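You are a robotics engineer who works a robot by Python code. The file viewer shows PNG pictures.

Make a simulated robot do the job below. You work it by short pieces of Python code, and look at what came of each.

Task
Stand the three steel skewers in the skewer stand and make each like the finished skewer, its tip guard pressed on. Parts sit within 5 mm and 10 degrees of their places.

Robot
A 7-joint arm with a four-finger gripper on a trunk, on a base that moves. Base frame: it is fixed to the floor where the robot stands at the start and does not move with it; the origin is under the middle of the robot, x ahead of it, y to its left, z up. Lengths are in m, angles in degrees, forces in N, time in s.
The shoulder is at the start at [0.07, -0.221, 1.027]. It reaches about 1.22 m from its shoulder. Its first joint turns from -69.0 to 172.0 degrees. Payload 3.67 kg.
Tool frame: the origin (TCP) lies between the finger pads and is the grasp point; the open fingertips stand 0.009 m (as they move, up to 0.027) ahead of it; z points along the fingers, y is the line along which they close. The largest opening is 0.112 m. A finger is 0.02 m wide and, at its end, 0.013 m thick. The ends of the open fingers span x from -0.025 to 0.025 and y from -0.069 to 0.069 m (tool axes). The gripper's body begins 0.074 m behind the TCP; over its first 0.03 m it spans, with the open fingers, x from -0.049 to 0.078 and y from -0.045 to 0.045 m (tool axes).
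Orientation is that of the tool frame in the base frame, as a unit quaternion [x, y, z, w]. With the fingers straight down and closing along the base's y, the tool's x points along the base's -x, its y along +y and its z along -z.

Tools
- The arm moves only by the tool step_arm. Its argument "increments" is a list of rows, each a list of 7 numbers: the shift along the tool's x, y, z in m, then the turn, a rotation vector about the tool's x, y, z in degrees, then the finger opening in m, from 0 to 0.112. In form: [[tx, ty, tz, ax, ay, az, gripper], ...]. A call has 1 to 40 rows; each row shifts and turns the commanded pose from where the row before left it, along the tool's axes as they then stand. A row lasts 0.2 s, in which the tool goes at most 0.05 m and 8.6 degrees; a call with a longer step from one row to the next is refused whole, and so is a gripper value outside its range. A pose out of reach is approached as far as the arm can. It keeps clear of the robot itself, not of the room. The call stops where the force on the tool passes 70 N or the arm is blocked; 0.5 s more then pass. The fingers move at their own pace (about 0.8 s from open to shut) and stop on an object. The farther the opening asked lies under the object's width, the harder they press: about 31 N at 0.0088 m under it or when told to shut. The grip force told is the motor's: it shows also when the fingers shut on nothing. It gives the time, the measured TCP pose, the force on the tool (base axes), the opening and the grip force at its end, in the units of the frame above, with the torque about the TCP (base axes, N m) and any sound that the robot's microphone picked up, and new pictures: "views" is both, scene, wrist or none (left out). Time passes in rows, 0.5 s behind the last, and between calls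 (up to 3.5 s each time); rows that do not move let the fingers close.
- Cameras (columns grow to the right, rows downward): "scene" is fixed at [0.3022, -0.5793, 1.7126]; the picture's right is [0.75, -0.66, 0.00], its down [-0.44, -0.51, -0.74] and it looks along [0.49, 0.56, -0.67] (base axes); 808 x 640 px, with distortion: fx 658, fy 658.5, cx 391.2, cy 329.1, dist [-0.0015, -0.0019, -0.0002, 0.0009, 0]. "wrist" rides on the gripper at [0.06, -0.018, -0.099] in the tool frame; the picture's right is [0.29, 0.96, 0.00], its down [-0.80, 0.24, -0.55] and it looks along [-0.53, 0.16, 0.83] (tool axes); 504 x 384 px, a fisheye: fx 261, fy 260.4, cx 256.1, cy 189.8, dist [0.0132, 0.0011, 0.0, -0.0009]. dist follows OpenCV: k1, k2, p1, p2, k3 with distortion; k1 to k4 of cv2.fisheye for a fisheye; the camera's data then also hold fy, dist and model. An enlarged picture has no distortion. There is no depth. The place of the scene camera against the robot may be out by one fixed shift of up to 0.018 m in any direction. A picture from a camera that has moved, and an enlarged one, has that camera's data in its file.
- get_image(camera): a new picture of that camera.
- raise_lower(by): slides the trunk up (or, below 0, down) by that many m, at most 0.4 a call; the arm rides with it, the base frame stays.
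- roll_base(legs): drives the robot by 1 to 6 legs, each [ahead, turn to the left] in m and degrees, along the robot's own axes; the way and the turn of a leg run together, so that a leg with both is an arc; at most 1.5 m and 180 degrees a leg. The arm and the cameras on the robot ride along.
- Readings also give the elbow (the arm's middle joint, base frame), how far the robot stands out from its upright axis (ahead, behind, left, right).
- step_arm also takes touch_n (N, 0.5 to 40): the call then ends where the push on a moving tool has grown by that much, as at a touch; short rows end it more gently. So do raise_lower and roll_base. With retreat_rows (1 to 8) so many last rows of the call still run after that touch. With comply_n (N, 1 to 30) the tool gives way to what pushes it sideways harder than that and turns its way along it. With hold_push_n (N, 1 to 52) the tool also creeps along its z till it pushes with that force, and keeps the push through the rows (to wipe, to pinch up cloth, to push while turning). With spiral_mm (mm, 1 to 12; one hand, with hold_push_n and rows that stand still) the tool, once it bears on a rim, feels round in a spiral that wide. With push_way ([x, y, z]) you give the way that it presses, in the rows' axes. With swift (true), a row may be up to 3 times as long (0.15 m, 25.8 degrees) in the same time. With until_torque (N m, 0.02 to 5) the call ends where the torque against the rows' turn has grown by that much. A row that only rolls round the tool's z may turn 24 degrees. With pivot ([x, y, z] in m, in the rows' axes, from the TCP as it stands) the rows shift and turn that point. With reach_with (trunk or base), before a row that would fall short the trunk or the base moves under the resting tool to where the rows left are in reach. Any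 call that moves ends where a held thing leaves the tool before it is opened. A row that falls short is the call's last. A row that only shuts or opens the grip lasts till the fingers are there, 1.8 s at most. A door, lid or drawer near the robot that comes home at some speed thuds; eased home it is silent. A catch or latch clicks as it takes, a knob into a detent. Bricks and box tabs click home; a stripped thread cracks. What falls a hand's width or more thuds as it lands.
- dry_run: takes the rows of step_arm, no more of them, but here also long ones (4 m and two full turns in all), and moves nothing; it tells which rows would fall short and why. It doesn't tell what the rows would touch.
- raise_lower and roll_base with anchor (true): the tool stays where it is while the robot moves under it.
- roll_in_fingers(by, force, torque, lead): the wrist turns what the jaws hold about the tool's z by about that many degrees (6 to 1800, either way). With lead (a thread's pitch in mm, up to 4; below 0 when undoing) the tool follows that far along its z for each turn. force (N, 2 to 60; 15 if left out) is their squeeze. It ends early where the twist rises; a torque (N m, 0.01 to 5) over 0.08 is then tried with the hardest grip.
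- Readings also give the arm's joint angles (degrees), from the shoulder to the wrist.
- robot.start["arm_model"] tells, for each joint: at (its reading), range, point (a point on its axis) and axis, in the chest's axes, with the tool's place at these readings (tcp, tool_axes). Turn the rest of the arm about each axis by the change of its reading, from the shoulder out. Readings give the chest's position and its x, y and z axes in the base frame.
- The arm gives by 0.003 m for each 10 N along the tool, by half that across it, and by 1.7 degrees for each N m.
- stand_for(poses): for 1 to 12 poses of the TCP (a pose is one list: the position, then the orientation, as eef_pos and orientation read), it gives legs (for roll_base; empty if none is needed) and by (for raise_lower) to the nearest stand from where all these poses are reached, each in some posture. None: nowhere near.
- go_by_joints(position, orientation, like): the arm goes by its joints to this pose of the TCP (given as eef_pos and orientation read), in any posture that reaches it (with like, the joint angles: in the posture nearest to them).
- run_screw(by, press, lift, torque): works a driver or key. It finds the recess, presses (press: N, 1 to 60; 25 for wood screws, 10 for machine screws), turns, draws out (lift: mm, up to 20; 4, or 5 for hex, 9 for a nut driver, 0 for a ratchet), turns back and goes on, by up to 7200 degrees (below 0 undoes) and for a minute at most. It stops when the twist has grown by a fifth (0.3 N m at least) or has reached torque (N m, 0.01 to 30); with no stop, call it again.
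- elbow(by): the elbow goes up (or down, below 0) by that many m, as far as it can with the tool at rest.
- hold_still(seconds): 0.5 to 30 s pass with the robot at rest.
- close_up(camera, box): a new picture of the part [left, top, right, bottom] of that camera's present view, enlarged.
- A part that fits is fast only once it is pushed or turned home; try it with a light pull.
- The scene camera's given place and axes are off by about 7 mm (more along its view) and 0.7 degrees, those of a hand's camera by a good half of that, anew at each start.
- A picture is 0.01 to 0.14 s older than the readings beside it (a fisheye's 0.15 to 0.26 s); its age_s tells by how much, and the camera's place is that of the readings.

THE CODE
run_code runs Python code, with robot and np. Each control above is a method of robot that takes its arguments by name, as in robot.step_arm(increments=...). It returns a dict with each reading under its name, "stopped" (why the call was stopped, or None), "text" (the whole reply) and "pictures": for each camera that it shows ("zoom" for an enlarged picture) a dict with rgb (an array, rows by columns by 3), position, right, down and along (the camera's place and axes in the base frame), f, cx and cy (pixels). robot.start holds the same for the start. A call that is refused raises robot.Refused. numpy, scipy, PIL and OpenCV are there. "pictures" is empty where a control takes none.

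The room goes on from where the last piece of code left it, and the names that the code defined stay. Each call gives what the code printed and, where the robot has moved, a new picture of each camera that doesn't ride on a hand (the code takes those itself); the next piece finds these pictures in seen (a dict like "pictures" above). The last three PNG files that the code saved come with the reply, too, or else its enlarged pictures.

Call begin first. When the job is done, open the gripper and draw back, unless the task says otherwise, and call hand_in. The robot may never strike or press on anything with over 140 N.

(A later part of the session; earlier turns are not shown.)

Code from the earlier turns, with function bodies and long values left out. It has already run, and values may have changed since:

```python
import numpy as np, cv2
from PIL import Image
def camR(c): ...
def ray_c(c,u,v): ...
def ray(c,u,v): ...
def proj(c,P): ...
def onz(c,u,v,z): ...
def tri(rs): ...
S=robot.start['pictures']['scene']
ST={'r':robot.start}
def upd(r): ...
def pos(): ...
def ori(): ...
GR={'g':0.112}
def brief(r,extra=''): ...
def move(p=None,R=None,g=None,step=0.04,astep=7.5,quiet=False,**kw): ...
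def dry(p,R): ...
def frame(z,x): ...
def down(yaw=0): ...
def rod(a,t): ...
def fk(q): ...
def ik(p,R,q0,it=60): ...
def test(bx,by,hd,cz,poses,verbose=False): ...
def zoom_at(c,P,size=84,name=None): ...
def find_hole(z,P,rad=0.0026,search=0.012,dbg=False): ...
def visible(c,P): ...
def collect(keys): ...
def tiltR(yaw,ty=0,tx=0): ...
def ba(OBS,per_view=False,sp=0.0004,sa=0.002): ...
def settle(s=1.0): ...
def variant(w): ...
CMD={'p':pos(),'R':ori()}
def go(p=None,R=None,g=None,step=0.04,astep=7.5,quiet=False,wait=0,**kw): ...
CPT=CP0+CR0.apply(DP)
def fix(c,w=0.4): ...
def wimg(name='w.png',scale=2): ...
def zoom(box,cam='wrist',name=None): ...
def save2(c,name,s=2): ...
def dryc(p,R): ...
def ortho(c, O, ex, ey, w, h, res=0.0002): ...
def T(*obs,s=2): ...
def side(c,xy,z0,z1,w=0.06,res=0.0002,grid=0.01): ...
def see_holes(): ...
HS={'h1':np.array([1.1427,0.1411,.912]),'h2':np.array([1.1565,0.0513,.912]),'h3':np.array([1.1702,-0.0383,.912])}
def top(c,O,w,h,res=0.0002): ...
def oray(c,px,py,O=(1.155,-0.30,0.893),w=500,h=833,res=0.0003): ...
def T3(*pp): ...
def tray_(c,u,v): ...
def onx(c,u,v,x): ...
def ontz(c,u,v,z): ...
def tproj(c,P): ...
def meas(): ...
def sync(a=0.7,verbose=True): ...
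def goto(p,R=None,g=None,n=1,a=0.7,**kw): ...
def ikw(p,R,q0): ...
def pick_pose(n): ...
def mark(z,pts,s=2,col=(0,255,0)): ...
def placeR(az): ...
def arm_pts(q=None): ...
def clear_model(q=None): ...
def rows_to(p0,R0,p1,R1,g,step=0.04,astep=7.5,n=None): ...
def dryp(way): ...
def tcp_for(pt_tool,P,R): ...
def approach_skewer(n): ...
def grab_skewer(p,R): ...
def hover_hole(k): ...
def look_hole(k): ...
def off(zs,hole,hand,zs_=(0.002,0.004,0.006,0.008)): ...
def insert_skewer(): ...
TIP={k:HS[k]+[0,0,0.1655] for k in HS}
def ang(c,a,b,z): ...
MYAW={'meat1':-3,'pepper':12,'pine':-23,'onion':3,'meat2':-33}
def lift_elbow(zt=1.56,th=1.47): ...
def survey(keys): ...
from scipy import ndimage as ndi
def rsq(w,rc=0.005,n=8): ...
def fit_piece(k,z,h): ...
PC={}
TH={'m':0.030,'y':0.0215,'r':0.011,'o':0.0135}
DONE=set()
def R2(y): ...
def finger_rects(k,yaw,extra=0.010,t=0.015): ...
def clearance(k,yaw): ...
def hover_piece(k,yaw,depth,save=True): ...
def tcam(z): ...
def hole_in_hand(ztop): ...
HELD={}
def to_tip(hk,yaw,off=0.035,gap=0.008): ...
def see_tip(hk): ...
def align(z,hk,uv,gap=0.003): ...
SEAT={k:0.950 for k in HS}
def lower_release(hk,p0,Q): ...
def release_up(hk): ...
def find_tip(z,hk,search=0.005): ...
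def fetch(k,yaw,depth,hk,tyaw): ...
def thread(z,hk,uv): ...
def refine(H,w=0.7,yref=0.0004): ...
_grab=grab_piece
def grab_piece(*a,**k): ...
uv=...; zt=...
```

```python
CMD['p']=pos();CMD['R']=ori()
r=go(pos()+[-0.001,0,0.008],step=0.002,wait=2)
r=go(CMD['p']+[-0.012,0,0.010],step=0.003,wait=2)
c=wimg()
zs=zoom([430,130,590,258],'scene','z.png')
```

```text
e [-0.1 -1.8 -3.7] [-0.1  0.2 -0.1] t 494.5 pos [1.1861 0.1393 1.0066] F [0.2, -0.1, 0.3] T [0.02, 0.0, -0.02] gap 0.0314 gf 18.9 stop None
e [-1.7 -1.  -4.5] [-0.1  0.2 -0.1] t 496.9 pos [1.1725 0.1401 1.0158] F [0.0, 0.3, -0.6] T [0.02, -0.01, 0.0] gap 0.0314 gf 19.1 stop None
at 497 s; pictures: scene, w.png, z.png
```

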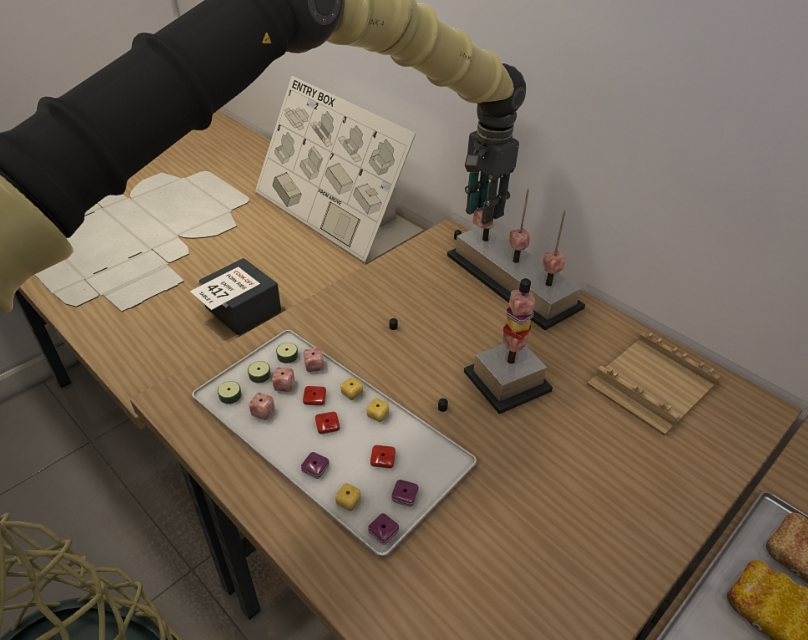

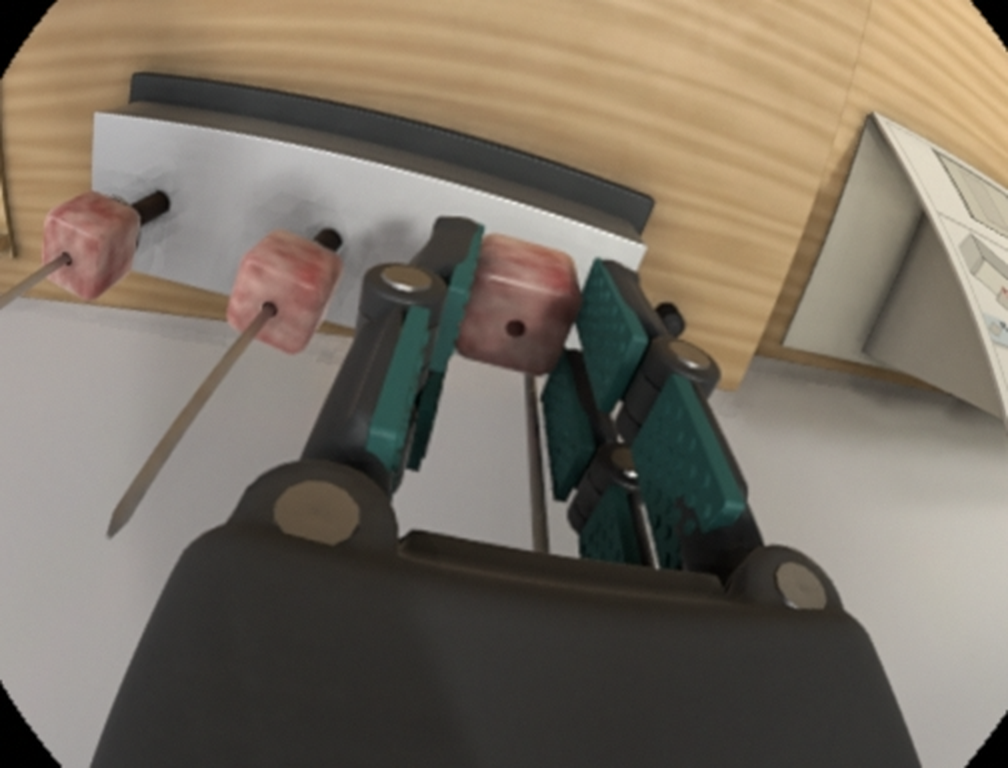

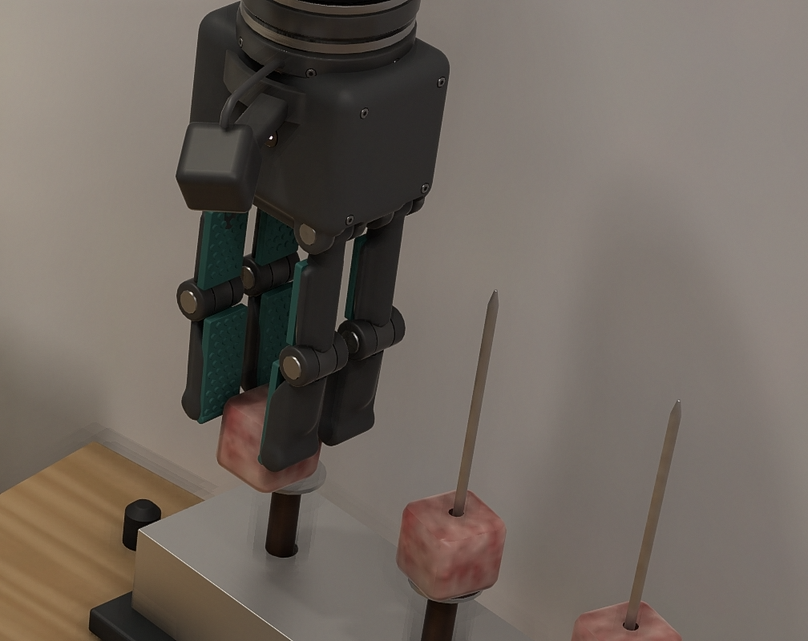

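```python
class Off(Exception): pass
def go(p=None,R=None,g=None,step=0.04,astep=7.5,quiet=False,wait=0,tol=0.006,**kw):
    if g is not None: GR['g']=g
    p=CMD['p'].copy() if p is None else np.array(p,float); R=CMD['R'] if R is None else R
    if np.linalg.norm(p-CMD['p'])>0.015 or (CMD['R'].inv()*R).magnitude()>0.05:
        t=dryc(p,R)
        if 'every row is in reach' not in t: raise Off('dry run: '+t)
    rows=rows_to(CMD['p'],CMD['R'],p,R,GR['g'],step,astep)+[[0,0,0,0,0,0,float(GR['g'])]]*wait
    for i in range(0,len(rows),40):
        r=upd(robot.step_arm(increments=rows[i:i+40],**kw))
        if r['stopped']: break
    if not r['stopped'] and np.linalg.norm(pos()-p)>tol: r=settle(1.0)
    e=(pos()-p)*1e3; ea=np.degrees((ori()*R.inv()).as_rotvec())
    bad=(not r['stopped']) and (np.linalg.norm(e)>tol*1e3*1.5 or np.linalg.norm(ea)>2.5 or 'short' in r['text'])
    if r['stopped'] or bad: CMD['p']=pos();CMD['R']=ori()
    else: CMD['p']=p;CMD['R']=R
    if not quiet or r['stopped'] or bad: brief(r,'e %s %s'%(e.round(1),ea.round(1)))
    if bad or (r['stopped'] and 'touch_n' not in kw): raise Off(r['text'])
    return r
CMD['p']=pos();CMD['R']=ori()
go(CMD['p']+[-0.04,0,0.02],step=0.01)
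go([1.10,0.14,1.16],step=0.02)
goto([1.15,0.06,1.16],down(0))
c=wimg()
zs2=zoom([430,185,600,340],'scene','z2.png')
```

```text
e [-0.8 -0.7  0.9] [-0.5  0.2 -0. ] t 498.4 pos [1.1317 0.1394 1.0367] F [0.5, -0.5, -0.4] T [-0.02, 0.0, -0.01] gap 0.0314 gf 19.1 stop None
e [-0.6 -1.   0.9] [-0.5  0.2 -0. ] t 500.6 pos [1.0994 0.139  1.1609] F [0.6, -0.4, 0.0] T [0.01, -0.02, 0.01] gap 0.0314 gf 19.3 stop None
sync [ 0.5 -0.9  1.8] [-0.04  0.03  0.04]
 t 503.8 pos [1.1498 0.0605 1.1604] F [-0.9, -1.1, -0.4] T [-0.02, -0.02, 0.0] gap 0.0314 gf 19.4 stop None
at 504 s; pictures: scene, w.png, z2.png
```

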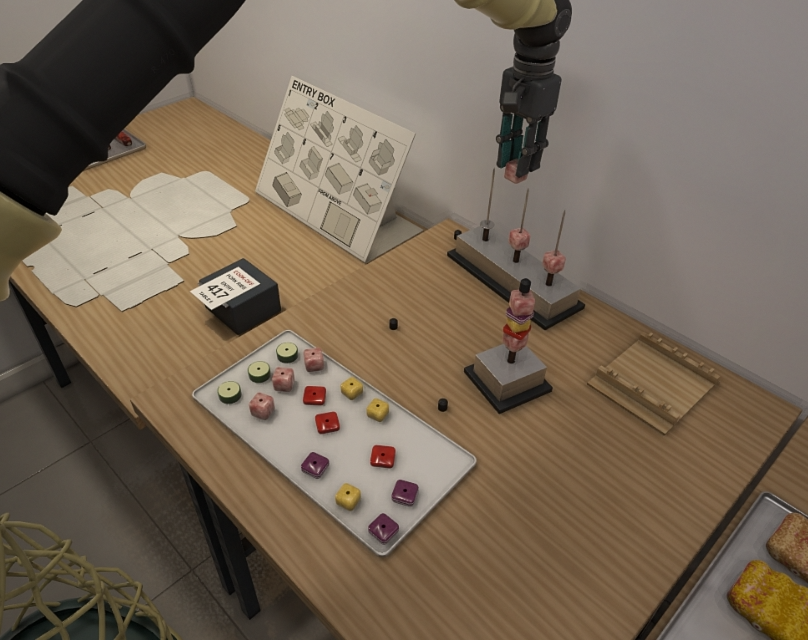

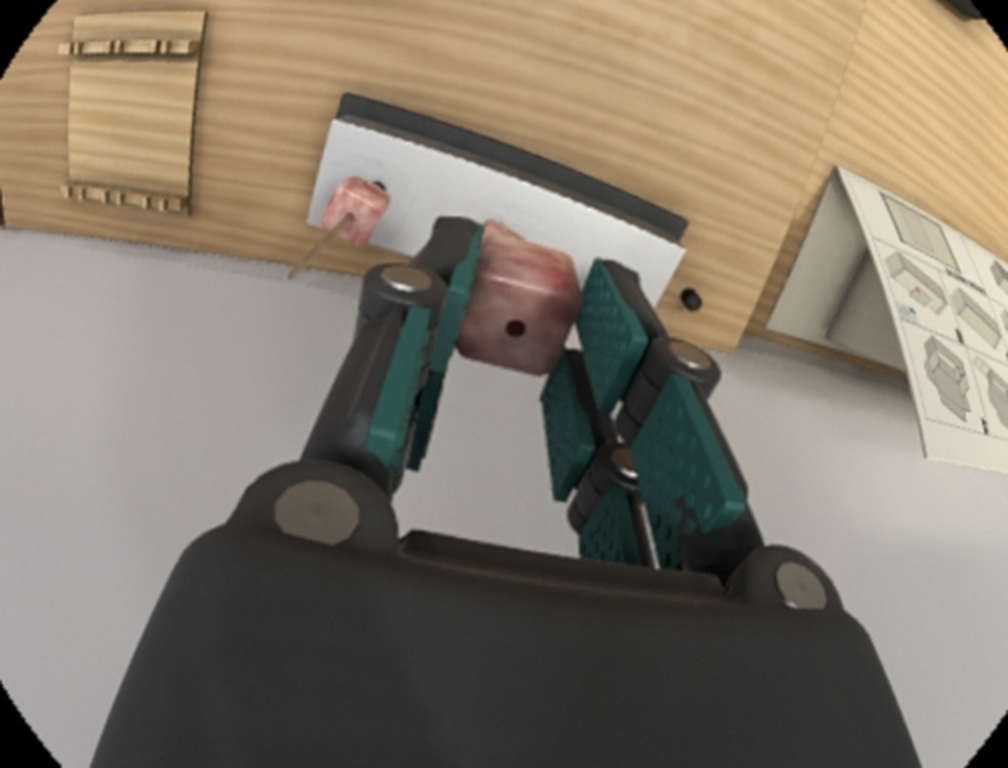

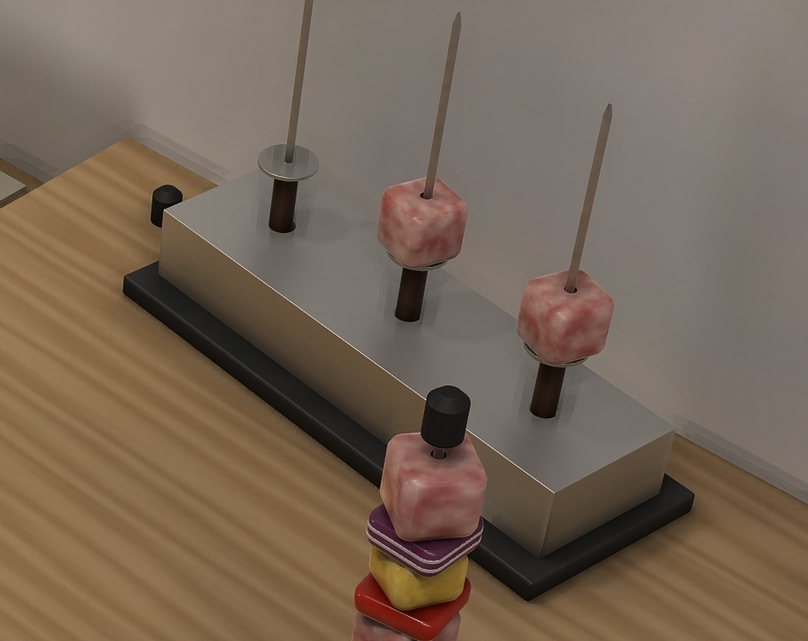

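```python
HS0={k:v.copy() for k,v in HS.items()}
zo=robot.start['pictures']['scene']
for k,(u,v) in dict(h1=(283,225),h2=(408,313),h3=(544,409)).items():
    P=onz(zs2,u,v,0.912)-[0.0091,0.0038,0];print(k,P,((P-HS0[k])*1e3).round(1))
for k,(u,v) in dict(fl=(164,212),fr=(554,492),br=(676,430)).items(): print(k,onz(zs2,u,v,0.912)-[0.0091,0.0038,0])
print('wrist fl, fr',onz(c,342,122,0.912),onz(c,167,60,0.912))
z1=zoom([455,160,555,270],'scene','z.png')
z2=zoom([466,215,506,247],'scene','z2.png')
```

```text
h1 [1.2059 0.156  0.912 ] [63.2 14.9  0. ]
h2 [1.1965 0.0642 0.912 ] [40.  12.9  0. ]
h3 [ 1.187  -0.0279  0.912 ] [16.8 10.4  0. ]
fl [1.1684 0.2043 0.912 ]
fr [ 1.1426 -0.0693  0.912 ]
br [ 1.2209 -0.0784  0.912 ]
wrist fl, fr [1.1602 0.1967 0.912 ] [ 1.143  -0.0676  0.912 ]
at 504 s; pictures: z.png, z2.png
```

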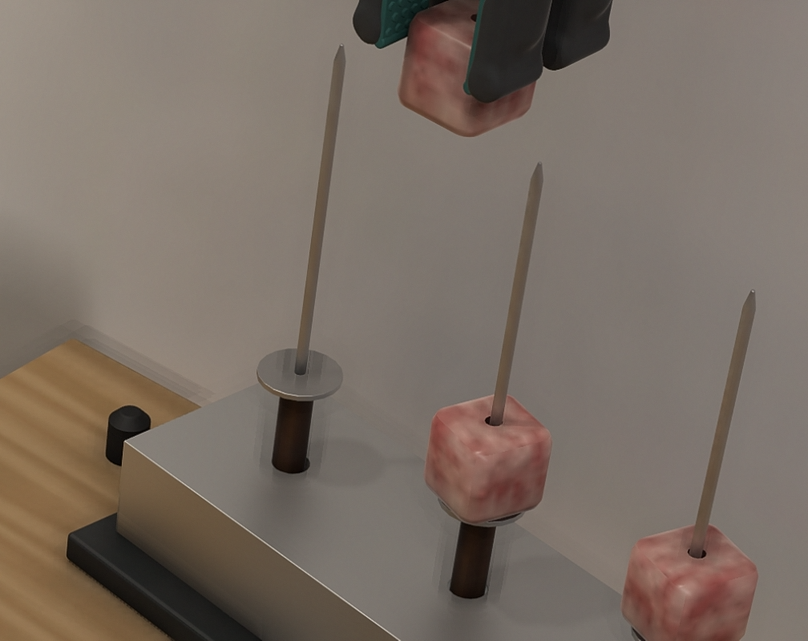

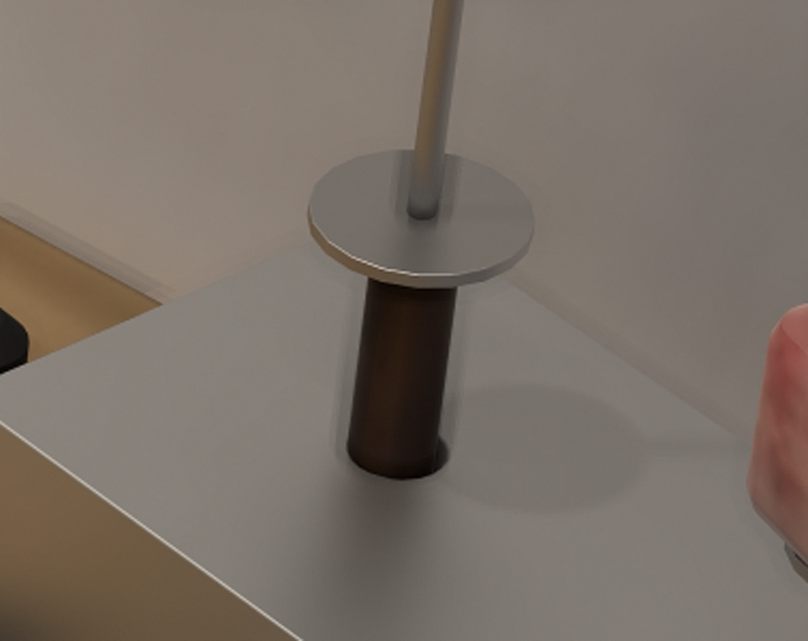

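```python
def reset_cmd():
    settle(0.8);p,R,c=meas();CMD['p']=p;CMD['R']=R
r=upd(robot.raise_lower(by=0.04));reset_cmd();print(r['chest position'],r['trunk travel left (down, up)'])
go([0.87,0.0,1.17],down(0),quiet=True);lift_elbow(th=1.5,zt=1.6)
go([0.77,-0.115,1.02],down(0),quiet=True)
goto([0.765,-0.115,0.93],down(0),step=0.02)
r=go([0.765,-0.115,0.905],step=0.002,touch_n=2.5,wait=1)
go(g=0.044,wait=4)
go(CMD['p']+[0,0,0.04],step=0.01,wait=4)
DONE.discard('m6');PC['m6']=dict(P=np.array([0.765,-0.115,0.895]),yaw=0.0,w=0.031)
c=wimg()
go(CMD['p']+[0,0,0.12],quiet=True);print(ST['r']['joint angles'],ST['r']['elbow'])
```

```text
[0.0853, 0.1689, 1.3706] [-0.819, 0.021]
sync [-0.6 -0.   1.6] [ 0.06  0.05 -0.  ]
 t 514.2 pos [ 0.7659 -0.1161  0.9302] F [0.0, 0.5, -0.2] T [0.02, 0.01, 0.03] gap 0.0314 gf 18.9 stop None
e [-1.7 -0.2  9.1] [0.1 0.  0. ] t 516.9 pos [ 0.7633 -0.1152  0.9141] F [-0.2, -0.7, -0.3] T [-0.01, -0.02, 0.01] gap 0.0314 gf 19.0 stop stopped in row 11: the force on the tool changed by as much as was asked; the commanded pose now lies on the row's line, as far along as the tool got
e [ 0.1 -0.2 -0.2] [0. 0. 0.] t 518.2 pos [ 0.7634 -0.1154  0.9139] F [-0.1, 0.0, -0.1] T [0.03, 0.0, 0.0] gap 0.0435 gf 0.1 stop None
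e [ 0.5 -0.5 -0.1] [0. 0. 0.] t 520.1 pos [ 0.7638 -0.1157  0.954 ] F [-0.9, 0.3, -0.7] T [0.0, -0.03, 0.01] gap 0.0435 gf 0.0 stop None
[149.2, 26.5, -36.2, 124.7, -1.8, -15.6, -12.2] [0.6033, -0.0785, 1.7469]
at 522 s; pictures: scene, w.png
```

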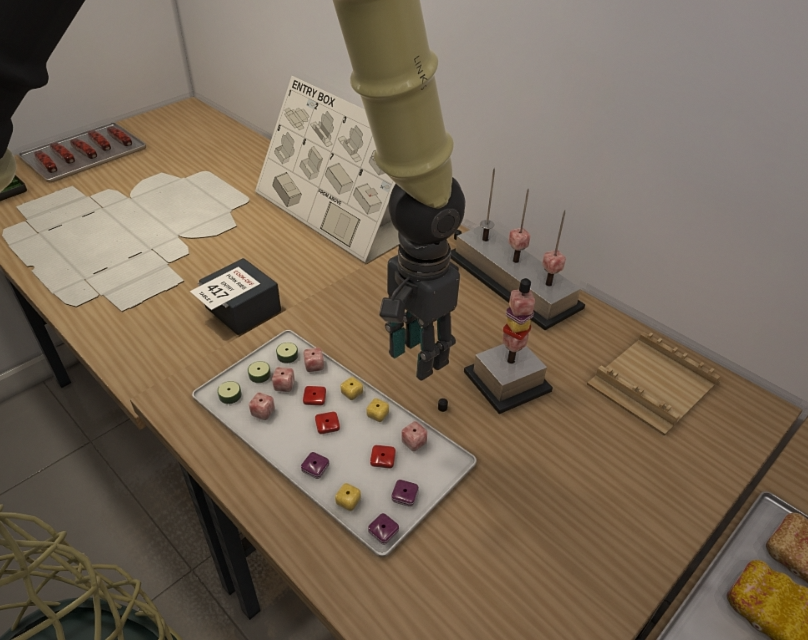

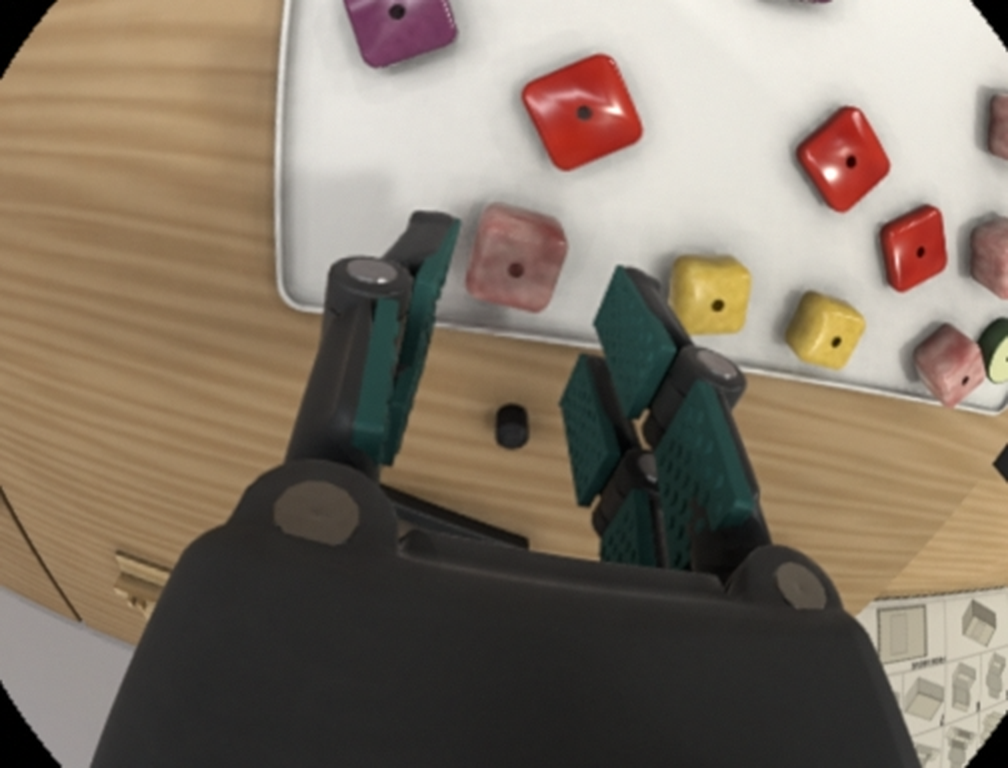

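```python
def levelR(az,t):
    a=np.array([np.cos(np.radians(az)),np.sin(np.radians(az)),0]);t=np.radians(t)
    return frame(a*np.cos(t)+np.array([0,0,-np.sin(t)]),[0,0,1])
def gj(p,R,like):
    r=upd(robot.go_by_joints(position=[float(a) for a in p],orientation=[float(a) for a in R.as_quat()],like=[float(a) for a in like]));r=settle(1.0)
    pm,Rm,c=meas();print('gj',((pm-p)*1e3).round(1),np.degrees((Rm*R.inv()).as_rotvec()).round(2),r['joint angles'],r['elbow'],r['stopped'])
    CMD['p']=pm;CMD['R']=Rm;return r
go([0.92,0.08,1.25],down(0),g=0.04)
RL=levelR(-8,5)
for pp in ([1.0,0.14,1.25],[1.12,0.16,0.955],[1.19,0.155,0.95]):
    q,e,ps=ikw(pp,RL,[114,26,12,91,-139.5,-70.5,-31]);print(q.round(0),e,ps[3].round(2),ps[5].round(2))
q,e,ps=ikw([1.0,0.14,1.25],RL,[140,30,5,110,-140,-70,-40]);print(q.round(0))
```

```text
e [ 0.1  2.7 -0.8] [0.1 0.1 0. ] t 525.2 pos [0.9201 0.0827 1.2492] F [0.4, -0.3, 0.2] T [0.0, 0.01, 0.0] gap 0.0397 gf 0.0 stop None
[ 136.    2.  -14.  121. -153.  -68.    0.] 4.77134941755352e-16 [0.61 0.18 1.72] [0.78 0.17 1.27]
[  96.   -6.  -27.   87. -141.  -60.   15.] 1.0877460091568606e-16 [0.69 0.31 1.39] [0.9  0.19 0.97]
[  90.   -6.  -35.   75. -138.  -50.   17.] 2.706163914191741e-16 [0.69 0.3  1.34] [0.97 0.19 0.97]
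[ 136.    2.  -14.  121. -153.  -68.    0.]
at 525 s; pictures: scene
```

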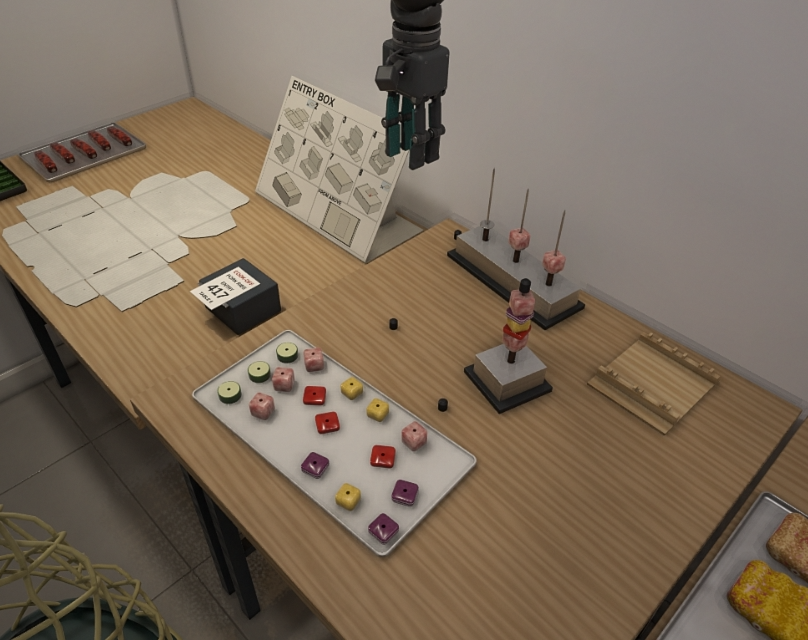

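```python
RL=levelR(-15,5)
print(dryp([([1.02,0.15,1.25],RL),([1.08,0.17,0.98],RL),([1.19,0.157,0.95],RL),([1.127,0.145,0.95],RL)]))
r=go([1.02,0.15,1.25],RL,astep=6,wait=3);print(r['joint angles'],r['elbow'])
settle(1);sync(1.0)
r=go([1.07,0.18,1.08],RL,wait=2);print(r['joint angles'],r['elbow'])
r=goto([1.09,0.182,0.985],RL,step=0.02);print(r['joint angles'],r['elbow'])
cA=wimg();zA1=zoom_at(cA,[1.2,0.153,0.95],90);save2(zA1,'z.png')
```

```text
every row is in reach
e [ 0.8  2.4 -1.7] [-0.3 -0.1 -0.2] t 533.2 pos [1.0208 0.1524 1.2483] F [-0.3, 0.3, 0.2] T [0.0, -0.02, -0.01] gap 0.0397 gf 0.0 stop None
[130.4, -11.2, -21.1, 115.5, -139.2, -56.7, 6.1] [0.5726, 0.2954, 1.6775]
sync [ 2.3  2.8 -2.1] [-0.26 -0.04 -0.21]
e [-2.6 -1.   1.2] [-0.3 -0.2  0.3] t 536.3 pos [1.0674 0.179  1.0812] F [-1.0, 0.4, 0.7] T [-0.02, 0.0, 0.02] gap 0.0397 gf 0.1 stop None
[111.6, -8.0, -19.5, 100.6, -135.0, -61.8, 6.2] [0.6526, 0.3086, 1.5308]
sync [-0.6 -1.6  1. ] [-0.3  -0.16  0.25]
 t 539.8 pos [1.0887 0.1816 0.9847] F [0.9, 0.4, -0.2] T [-0.03, 0.0, -0.01] gap 0.0397 gf 0.1 stop None
[101.5, -5.7, -19.1, 90.8, -133.3, -62.6, 5.6] [0.6799, 0.3055, 1.4394]
at 540 s; pictures: scene, w.png, z.png
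```

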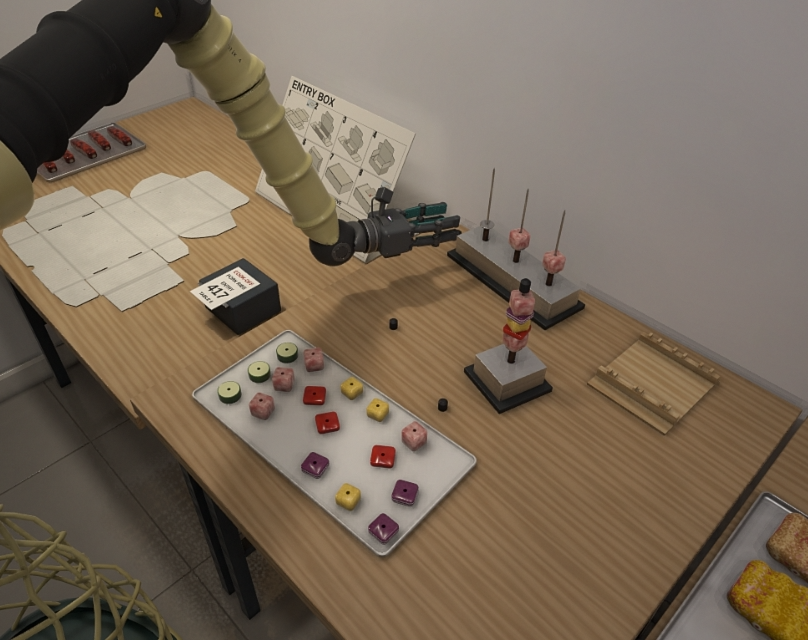

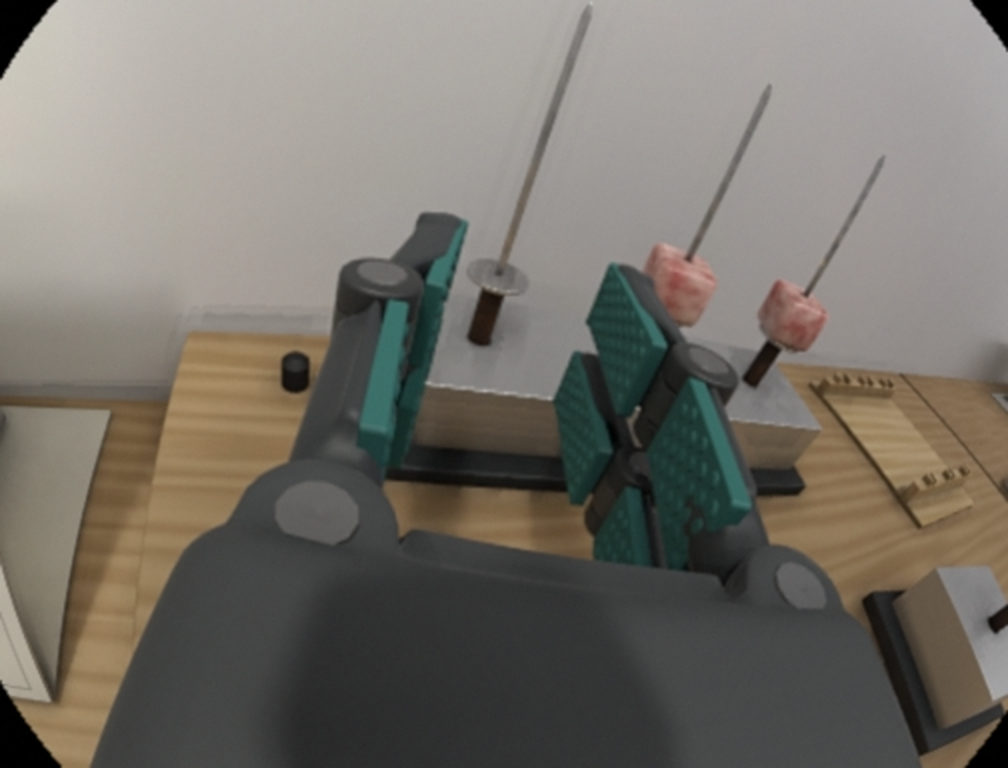

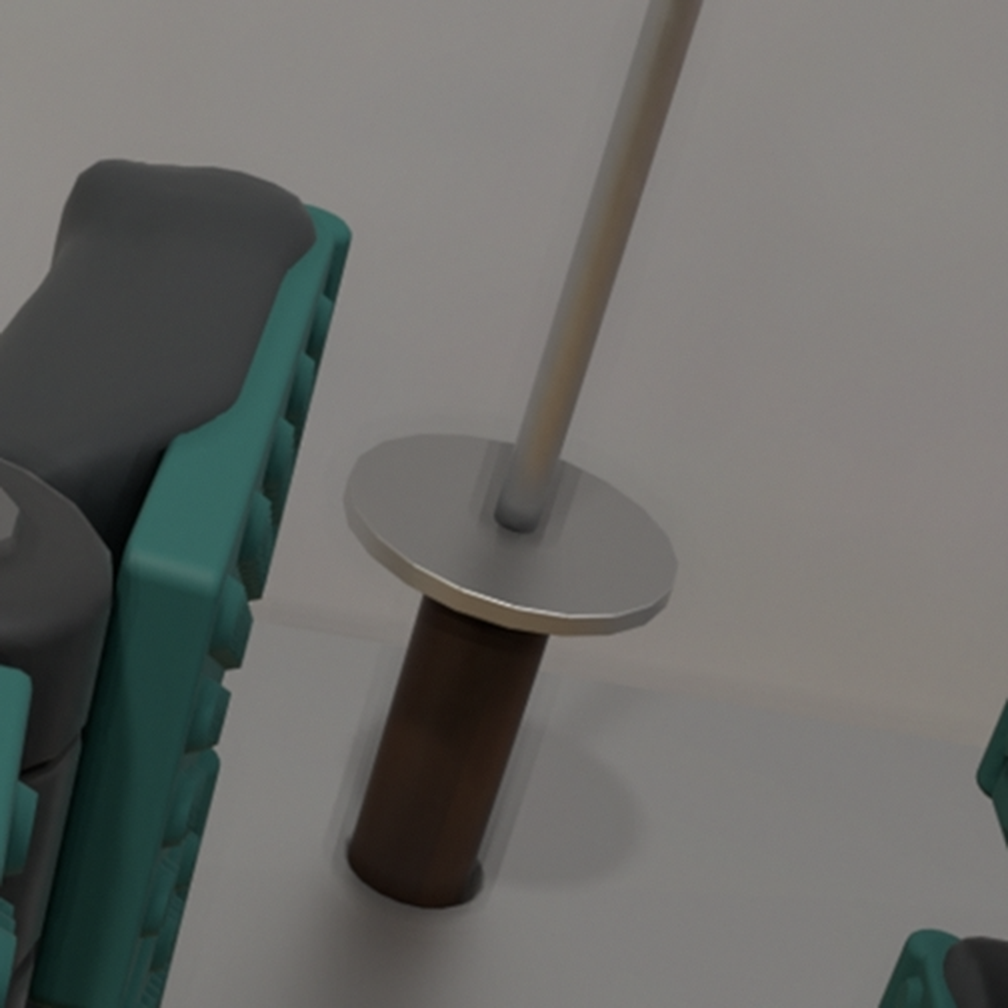

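```python
D1=onz(zA1,258,258,0.950);print(D1,onz(zA1,208,434,0.912))
r=goto(tcp_for(np.array([0,0,0.06]),[D1[0],D1[1],0.953],RL)+[0,0,0.01],RL,step=0.015);print(r['joint angles'],r['elbow'])
cB=wimg();zB1=zoom_at(cB,D1,100);save2(dict(rgb=mark(zB1,proj(zB1,D1))),'z.png',1)
zs=zoom([400,170,530,274],'scene','z2.png')
```

```text
[1.2018 0.1515 0.95  ] [1.2001 0.1513 0.912 ]
sync [-0.7  0.4 -0.7] [0.01 0.3  0.17]
 t 543.2 pos [1.143  0.1662 0.9678] F [-0.5, -0.4, -0.3] T [0.02, 0.01, -0.05] gap 0.0397 gf 0.1 stop None
[98.1, -2.1, -20.4, 81.9, -134.0, -58.7, 2.8] [0.7038, 0.2765, 1.4087]
at 543 s; pictures: scene, w.png, z.png, z2.png
```

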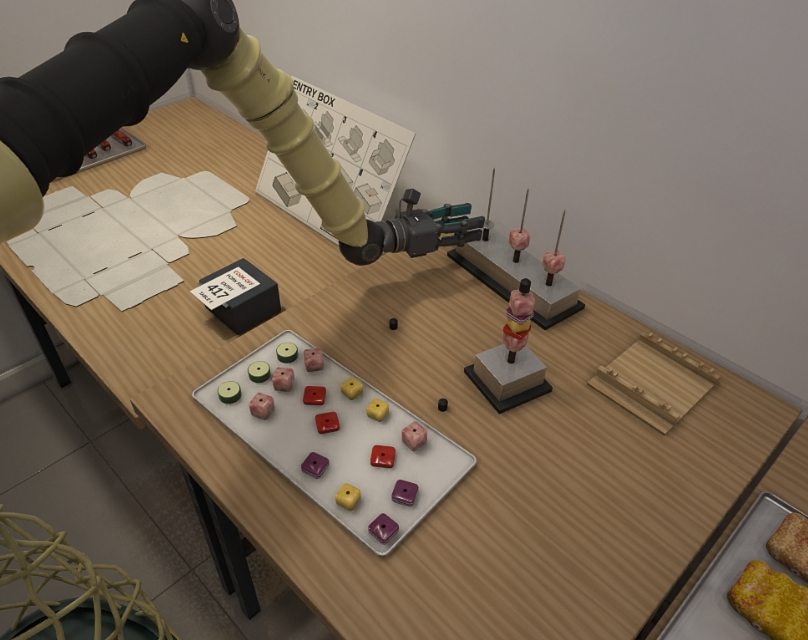

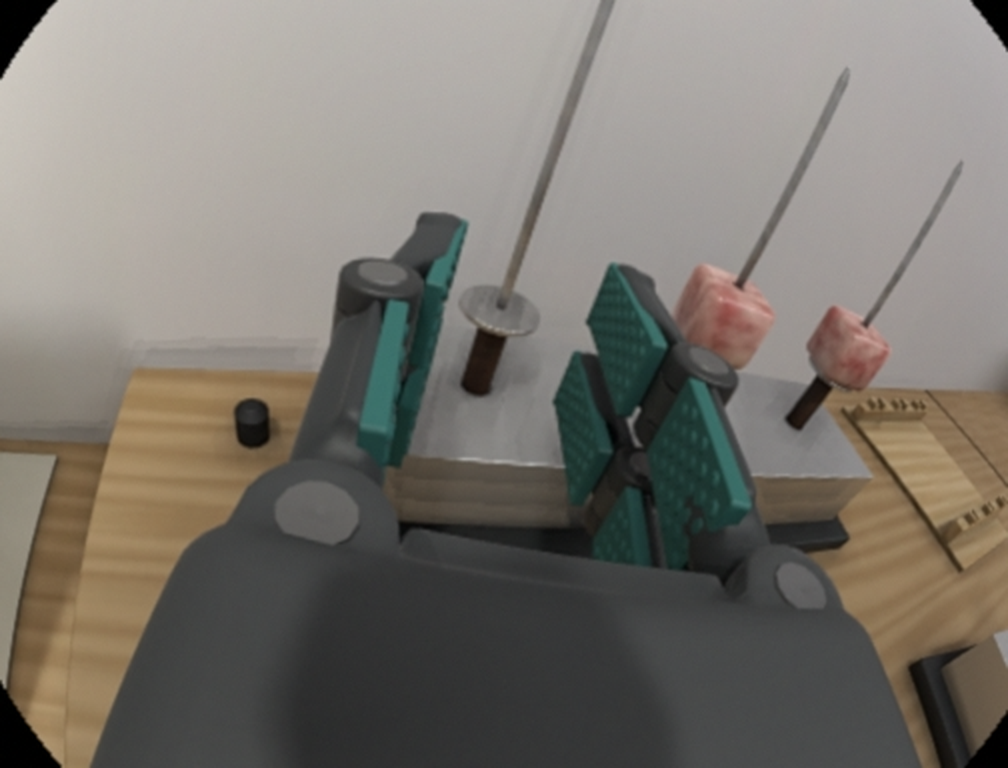

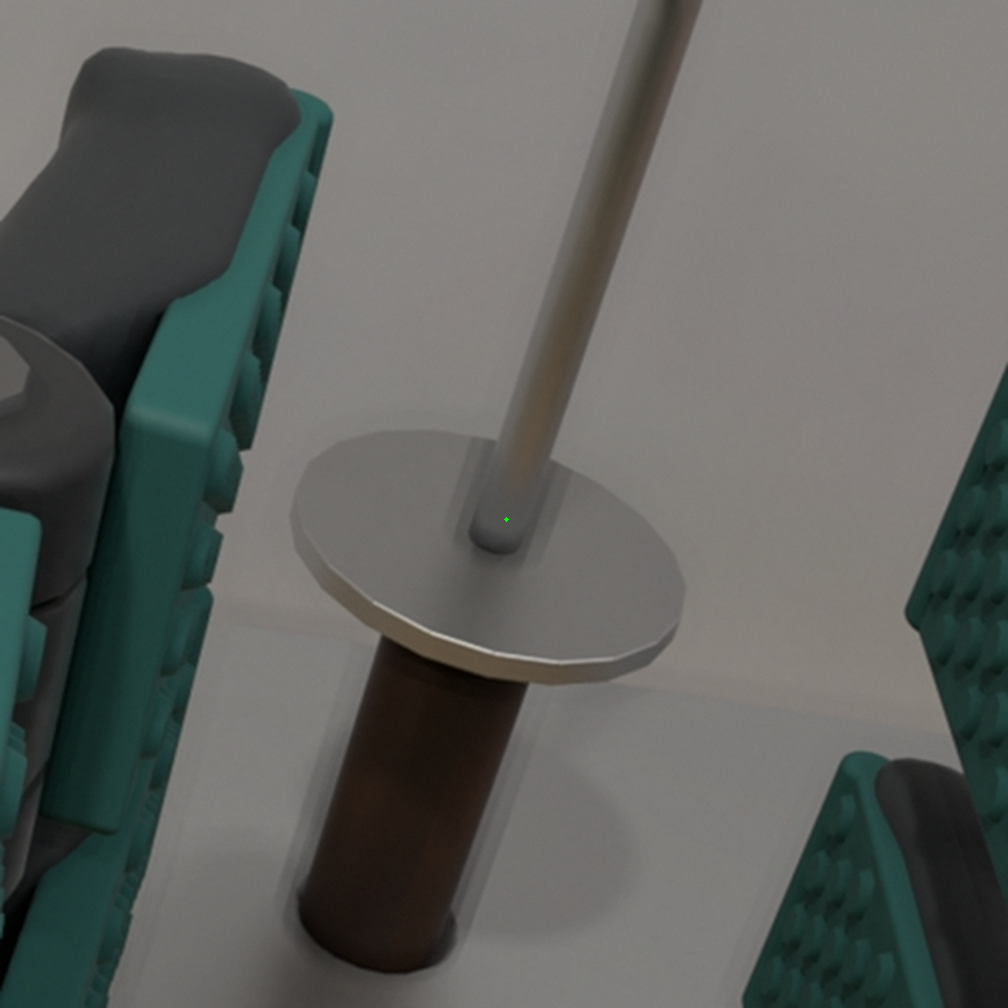

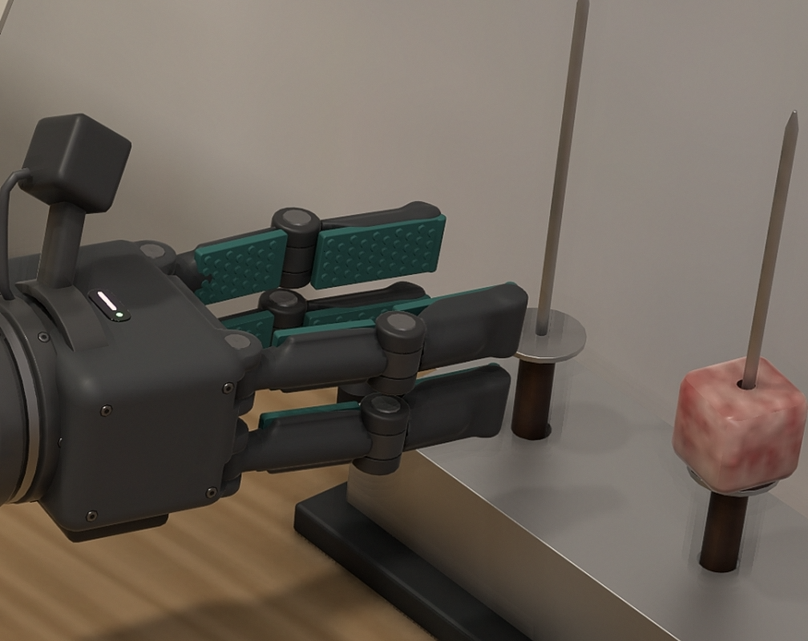

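```python
D2=onz(zB1,248,267,0.950);print(D2,T((zA1,516,516),(zB1,496,534)))
Dc=np.array([1.2003,0.1516,0.9488])
go(tcp_for(np.array([0,0,0.06]),Dc,RL),RL,step=0.005,quiet=True)
r=go(tcp_for(np.array([0,0,0.006]),Dc,RL),RL,step=0.005,touch_n=3,wait=2)
r=go(g=0.024,wait=3)
zs=zoom([440,190,520,254],'scene','z2.png')
zw=zoom([200,120,310,230]);save2(zw,'z.png')
```

```text
[1.1995 0.1528 0.95  ] (array([1.1874, 0.1573, 0.9576]), array([0.4, 0.4]))
e [-1.3  0.1 -1.8] [0.  0.1 0.2] t 547.0 pos [1.1932 0.1532 0.9475] F [0.7, -0.5, 0.2] T [-0.02, 0.02, 0.02] gap 0.0397 gf 0.0 stop None
e [-0.9 -0.1 -1.3] [0.  0.3 0.2] t 548.2 pos [1.1936 0.153  0.948 ] F [-1.0, -0.3, -0.5] T [-0.02, 0.03, -0.02] gap 0.024 gf 0.1 stop None
at 548 s; pictures: scene, z2.png, z.png
```

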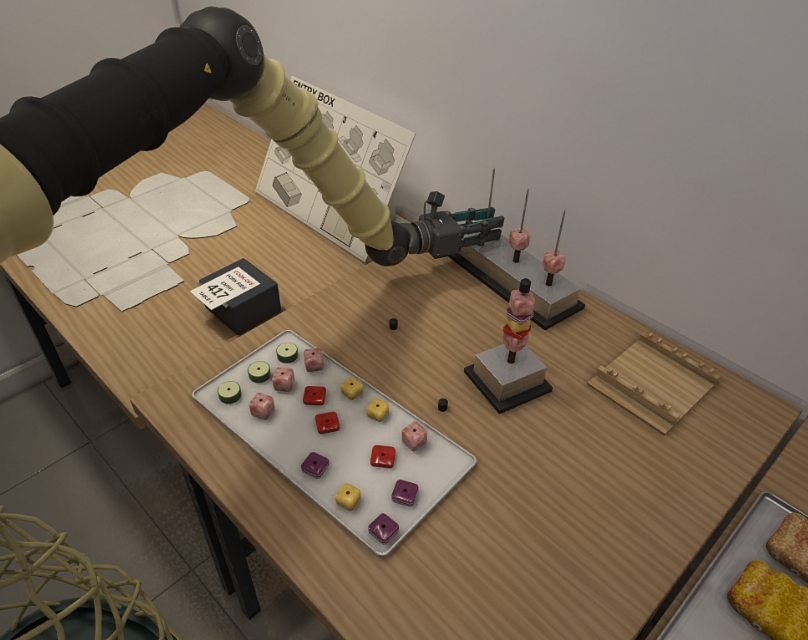

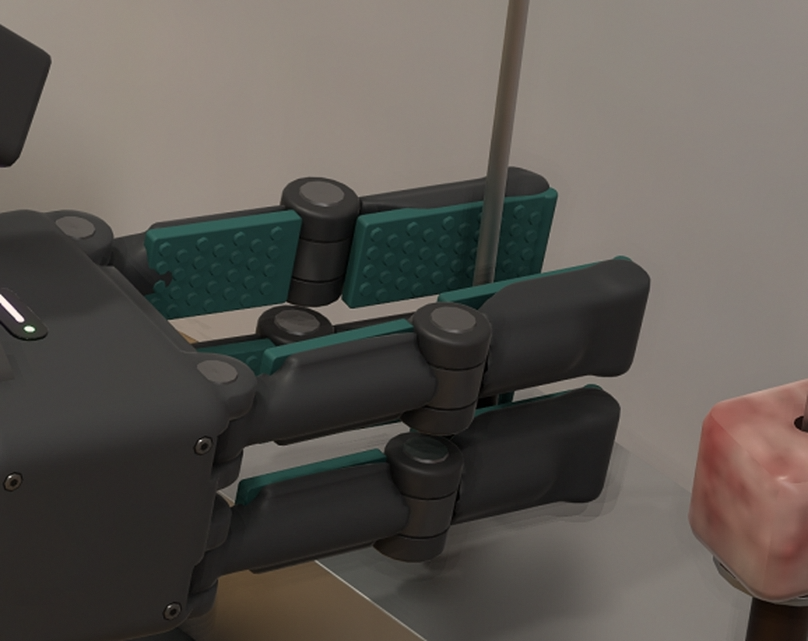

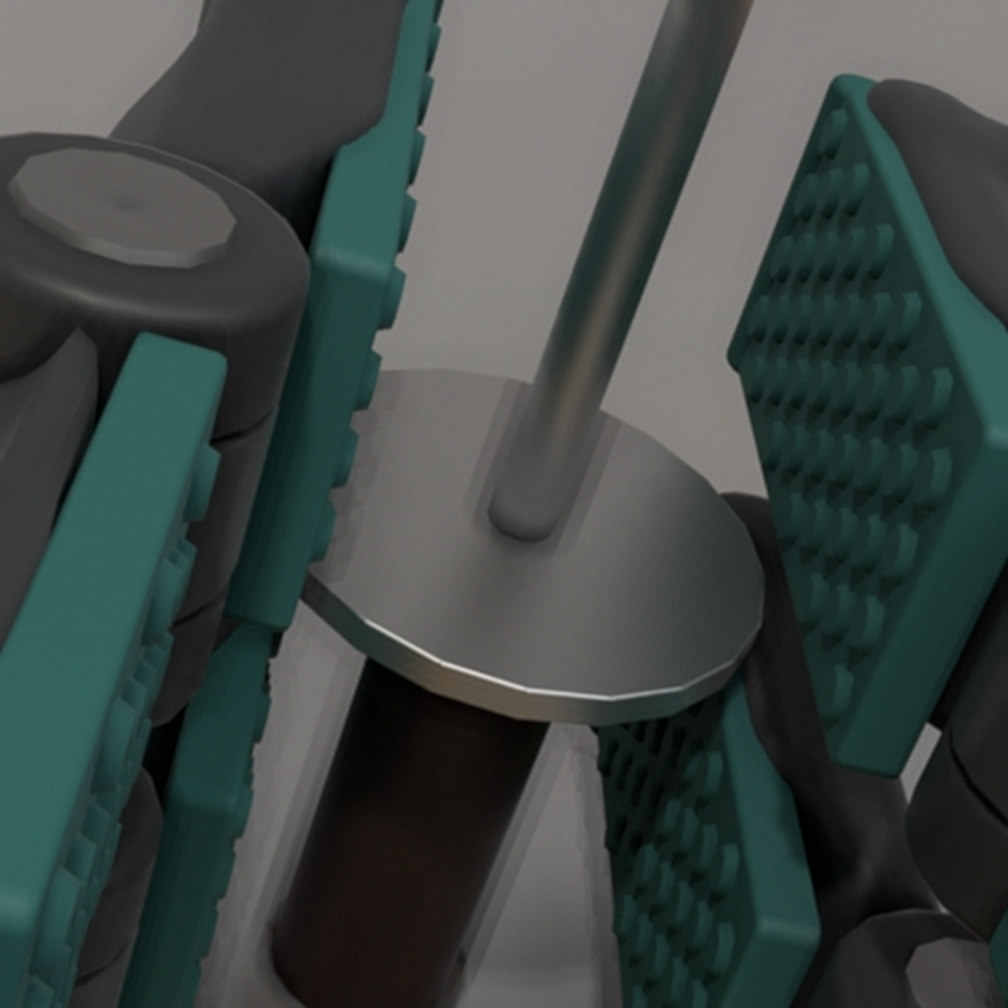

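```python
go(g=0.015,wait=2,quiet=True)
r=go(g=0.002,wait=5)
pS=CMD['p'].copy();dv=np.r_[HS0['h1'][:2]-[1.2000,0.1518],0];print(dv)
r=go(pS+dv*0.25,step=0.002,touch_n=35,wait=2,tol=0.01)
zs=zoom([420,170,600,340],'scene','z2.png')
```

```text
e [-0.3 -2.  -0. ] [-0.2  0.   0. ] t 550.8 pos [1.1942 0.1511 0.9493] F [-1.0, 0.8, 0.0] T [0.02, -0.01, 0.02] gap 0.0113 gf 30.7 stop None
[-0.0573 -0.0107  0.    ]
e [4.3 0.  0.4] [ 0.4 -0.6  0.3] t 553.0 pos [1.1845 0.1505 0.9497] F [8.1, 3.5, 1.0] T [0.17, -0.23, 0.09] gap 0.0113 gf 30.6 stop None
at 553 s; pictures: scene, z2.png
```

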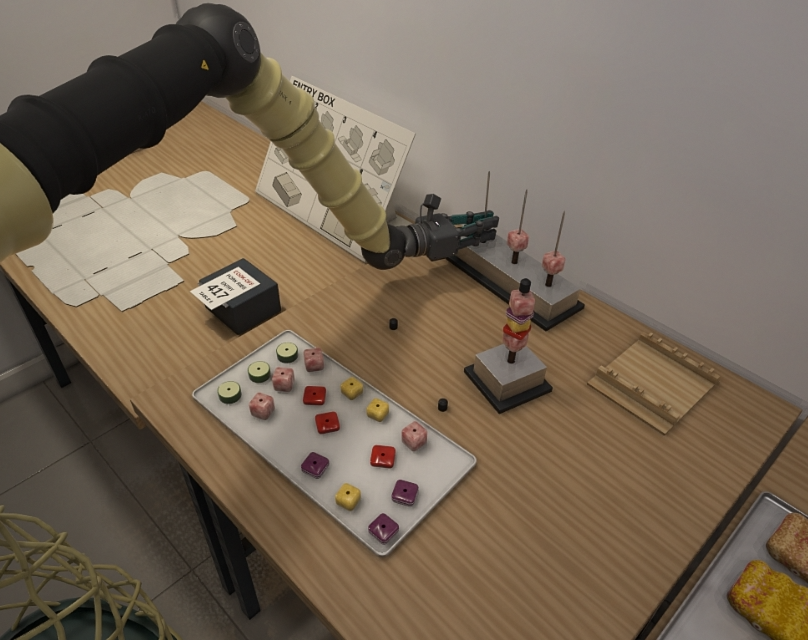

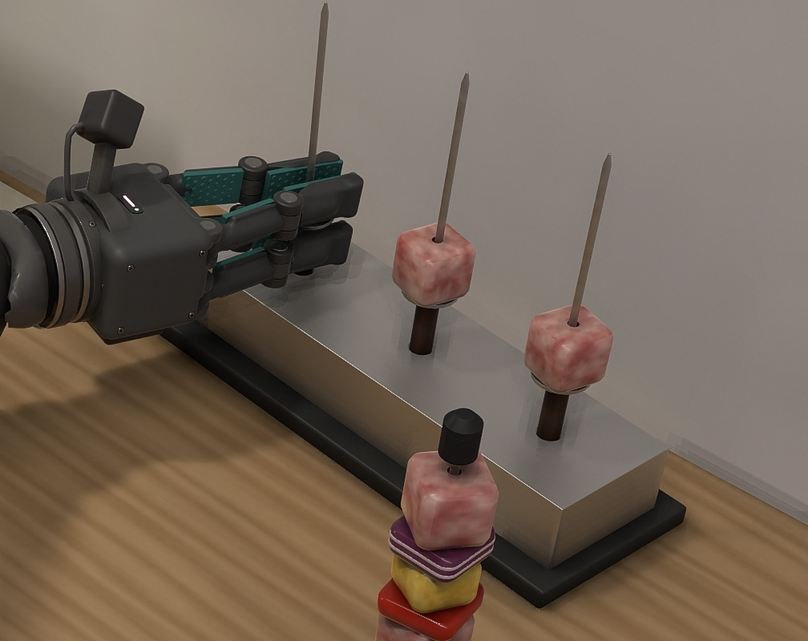

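```python
r=go(pS+dv*0.65,step=0.002,touch_n=25,wait=1,tol=0.01)
r=go(pS+dv*1.08,step=0.002,touch_n=25,wait=2,tol=0.01)
r=go(pS+dv*1.0,step=0.001,wait=3,tol=0.01)
s_now=robot.get_image(camera='scene')['pictures']['scene']
a=S['rgb'][200:350,410:610].astype(float);b_=s_now['rgb'][200:350,410:610].astype(float)
Image.fromarray(((a+b_)/2).astype(np.uint8)).resize((1000,750),Image.LANCZOS).save('z.png')
```

```text
e [ 5.5  1.  -0. ] [ 0.5 -0.4  0.3] t 555.8 pos [1.1628 0.1472 0.9493] F [7.3, 4.1, 2.2] T [0.24, -0.1, 0.06] gap 0.0113 gf 30.3 stop None
e [5.4 1.3 0.4] [ 0.5 -0.2  0.1] t 559.0 pos [1.138  0.1429 0.9497] F [7.4, 3.1, 1.9] T [0.19, -0.14, 0.04] gap 0.0113 gf 31.4 stop None
e [1.3 0.7 0.3] [ 0.3 -0.1  0. ] t 560.7 pos [1.1385 0.1431 0.9496] F [0.5, 2.1, 0.5] T [0.18, 0.07, 0.03] gap 0.0113 gf 30.9 stop None
at 561 s; pictures: scene, z.png
```

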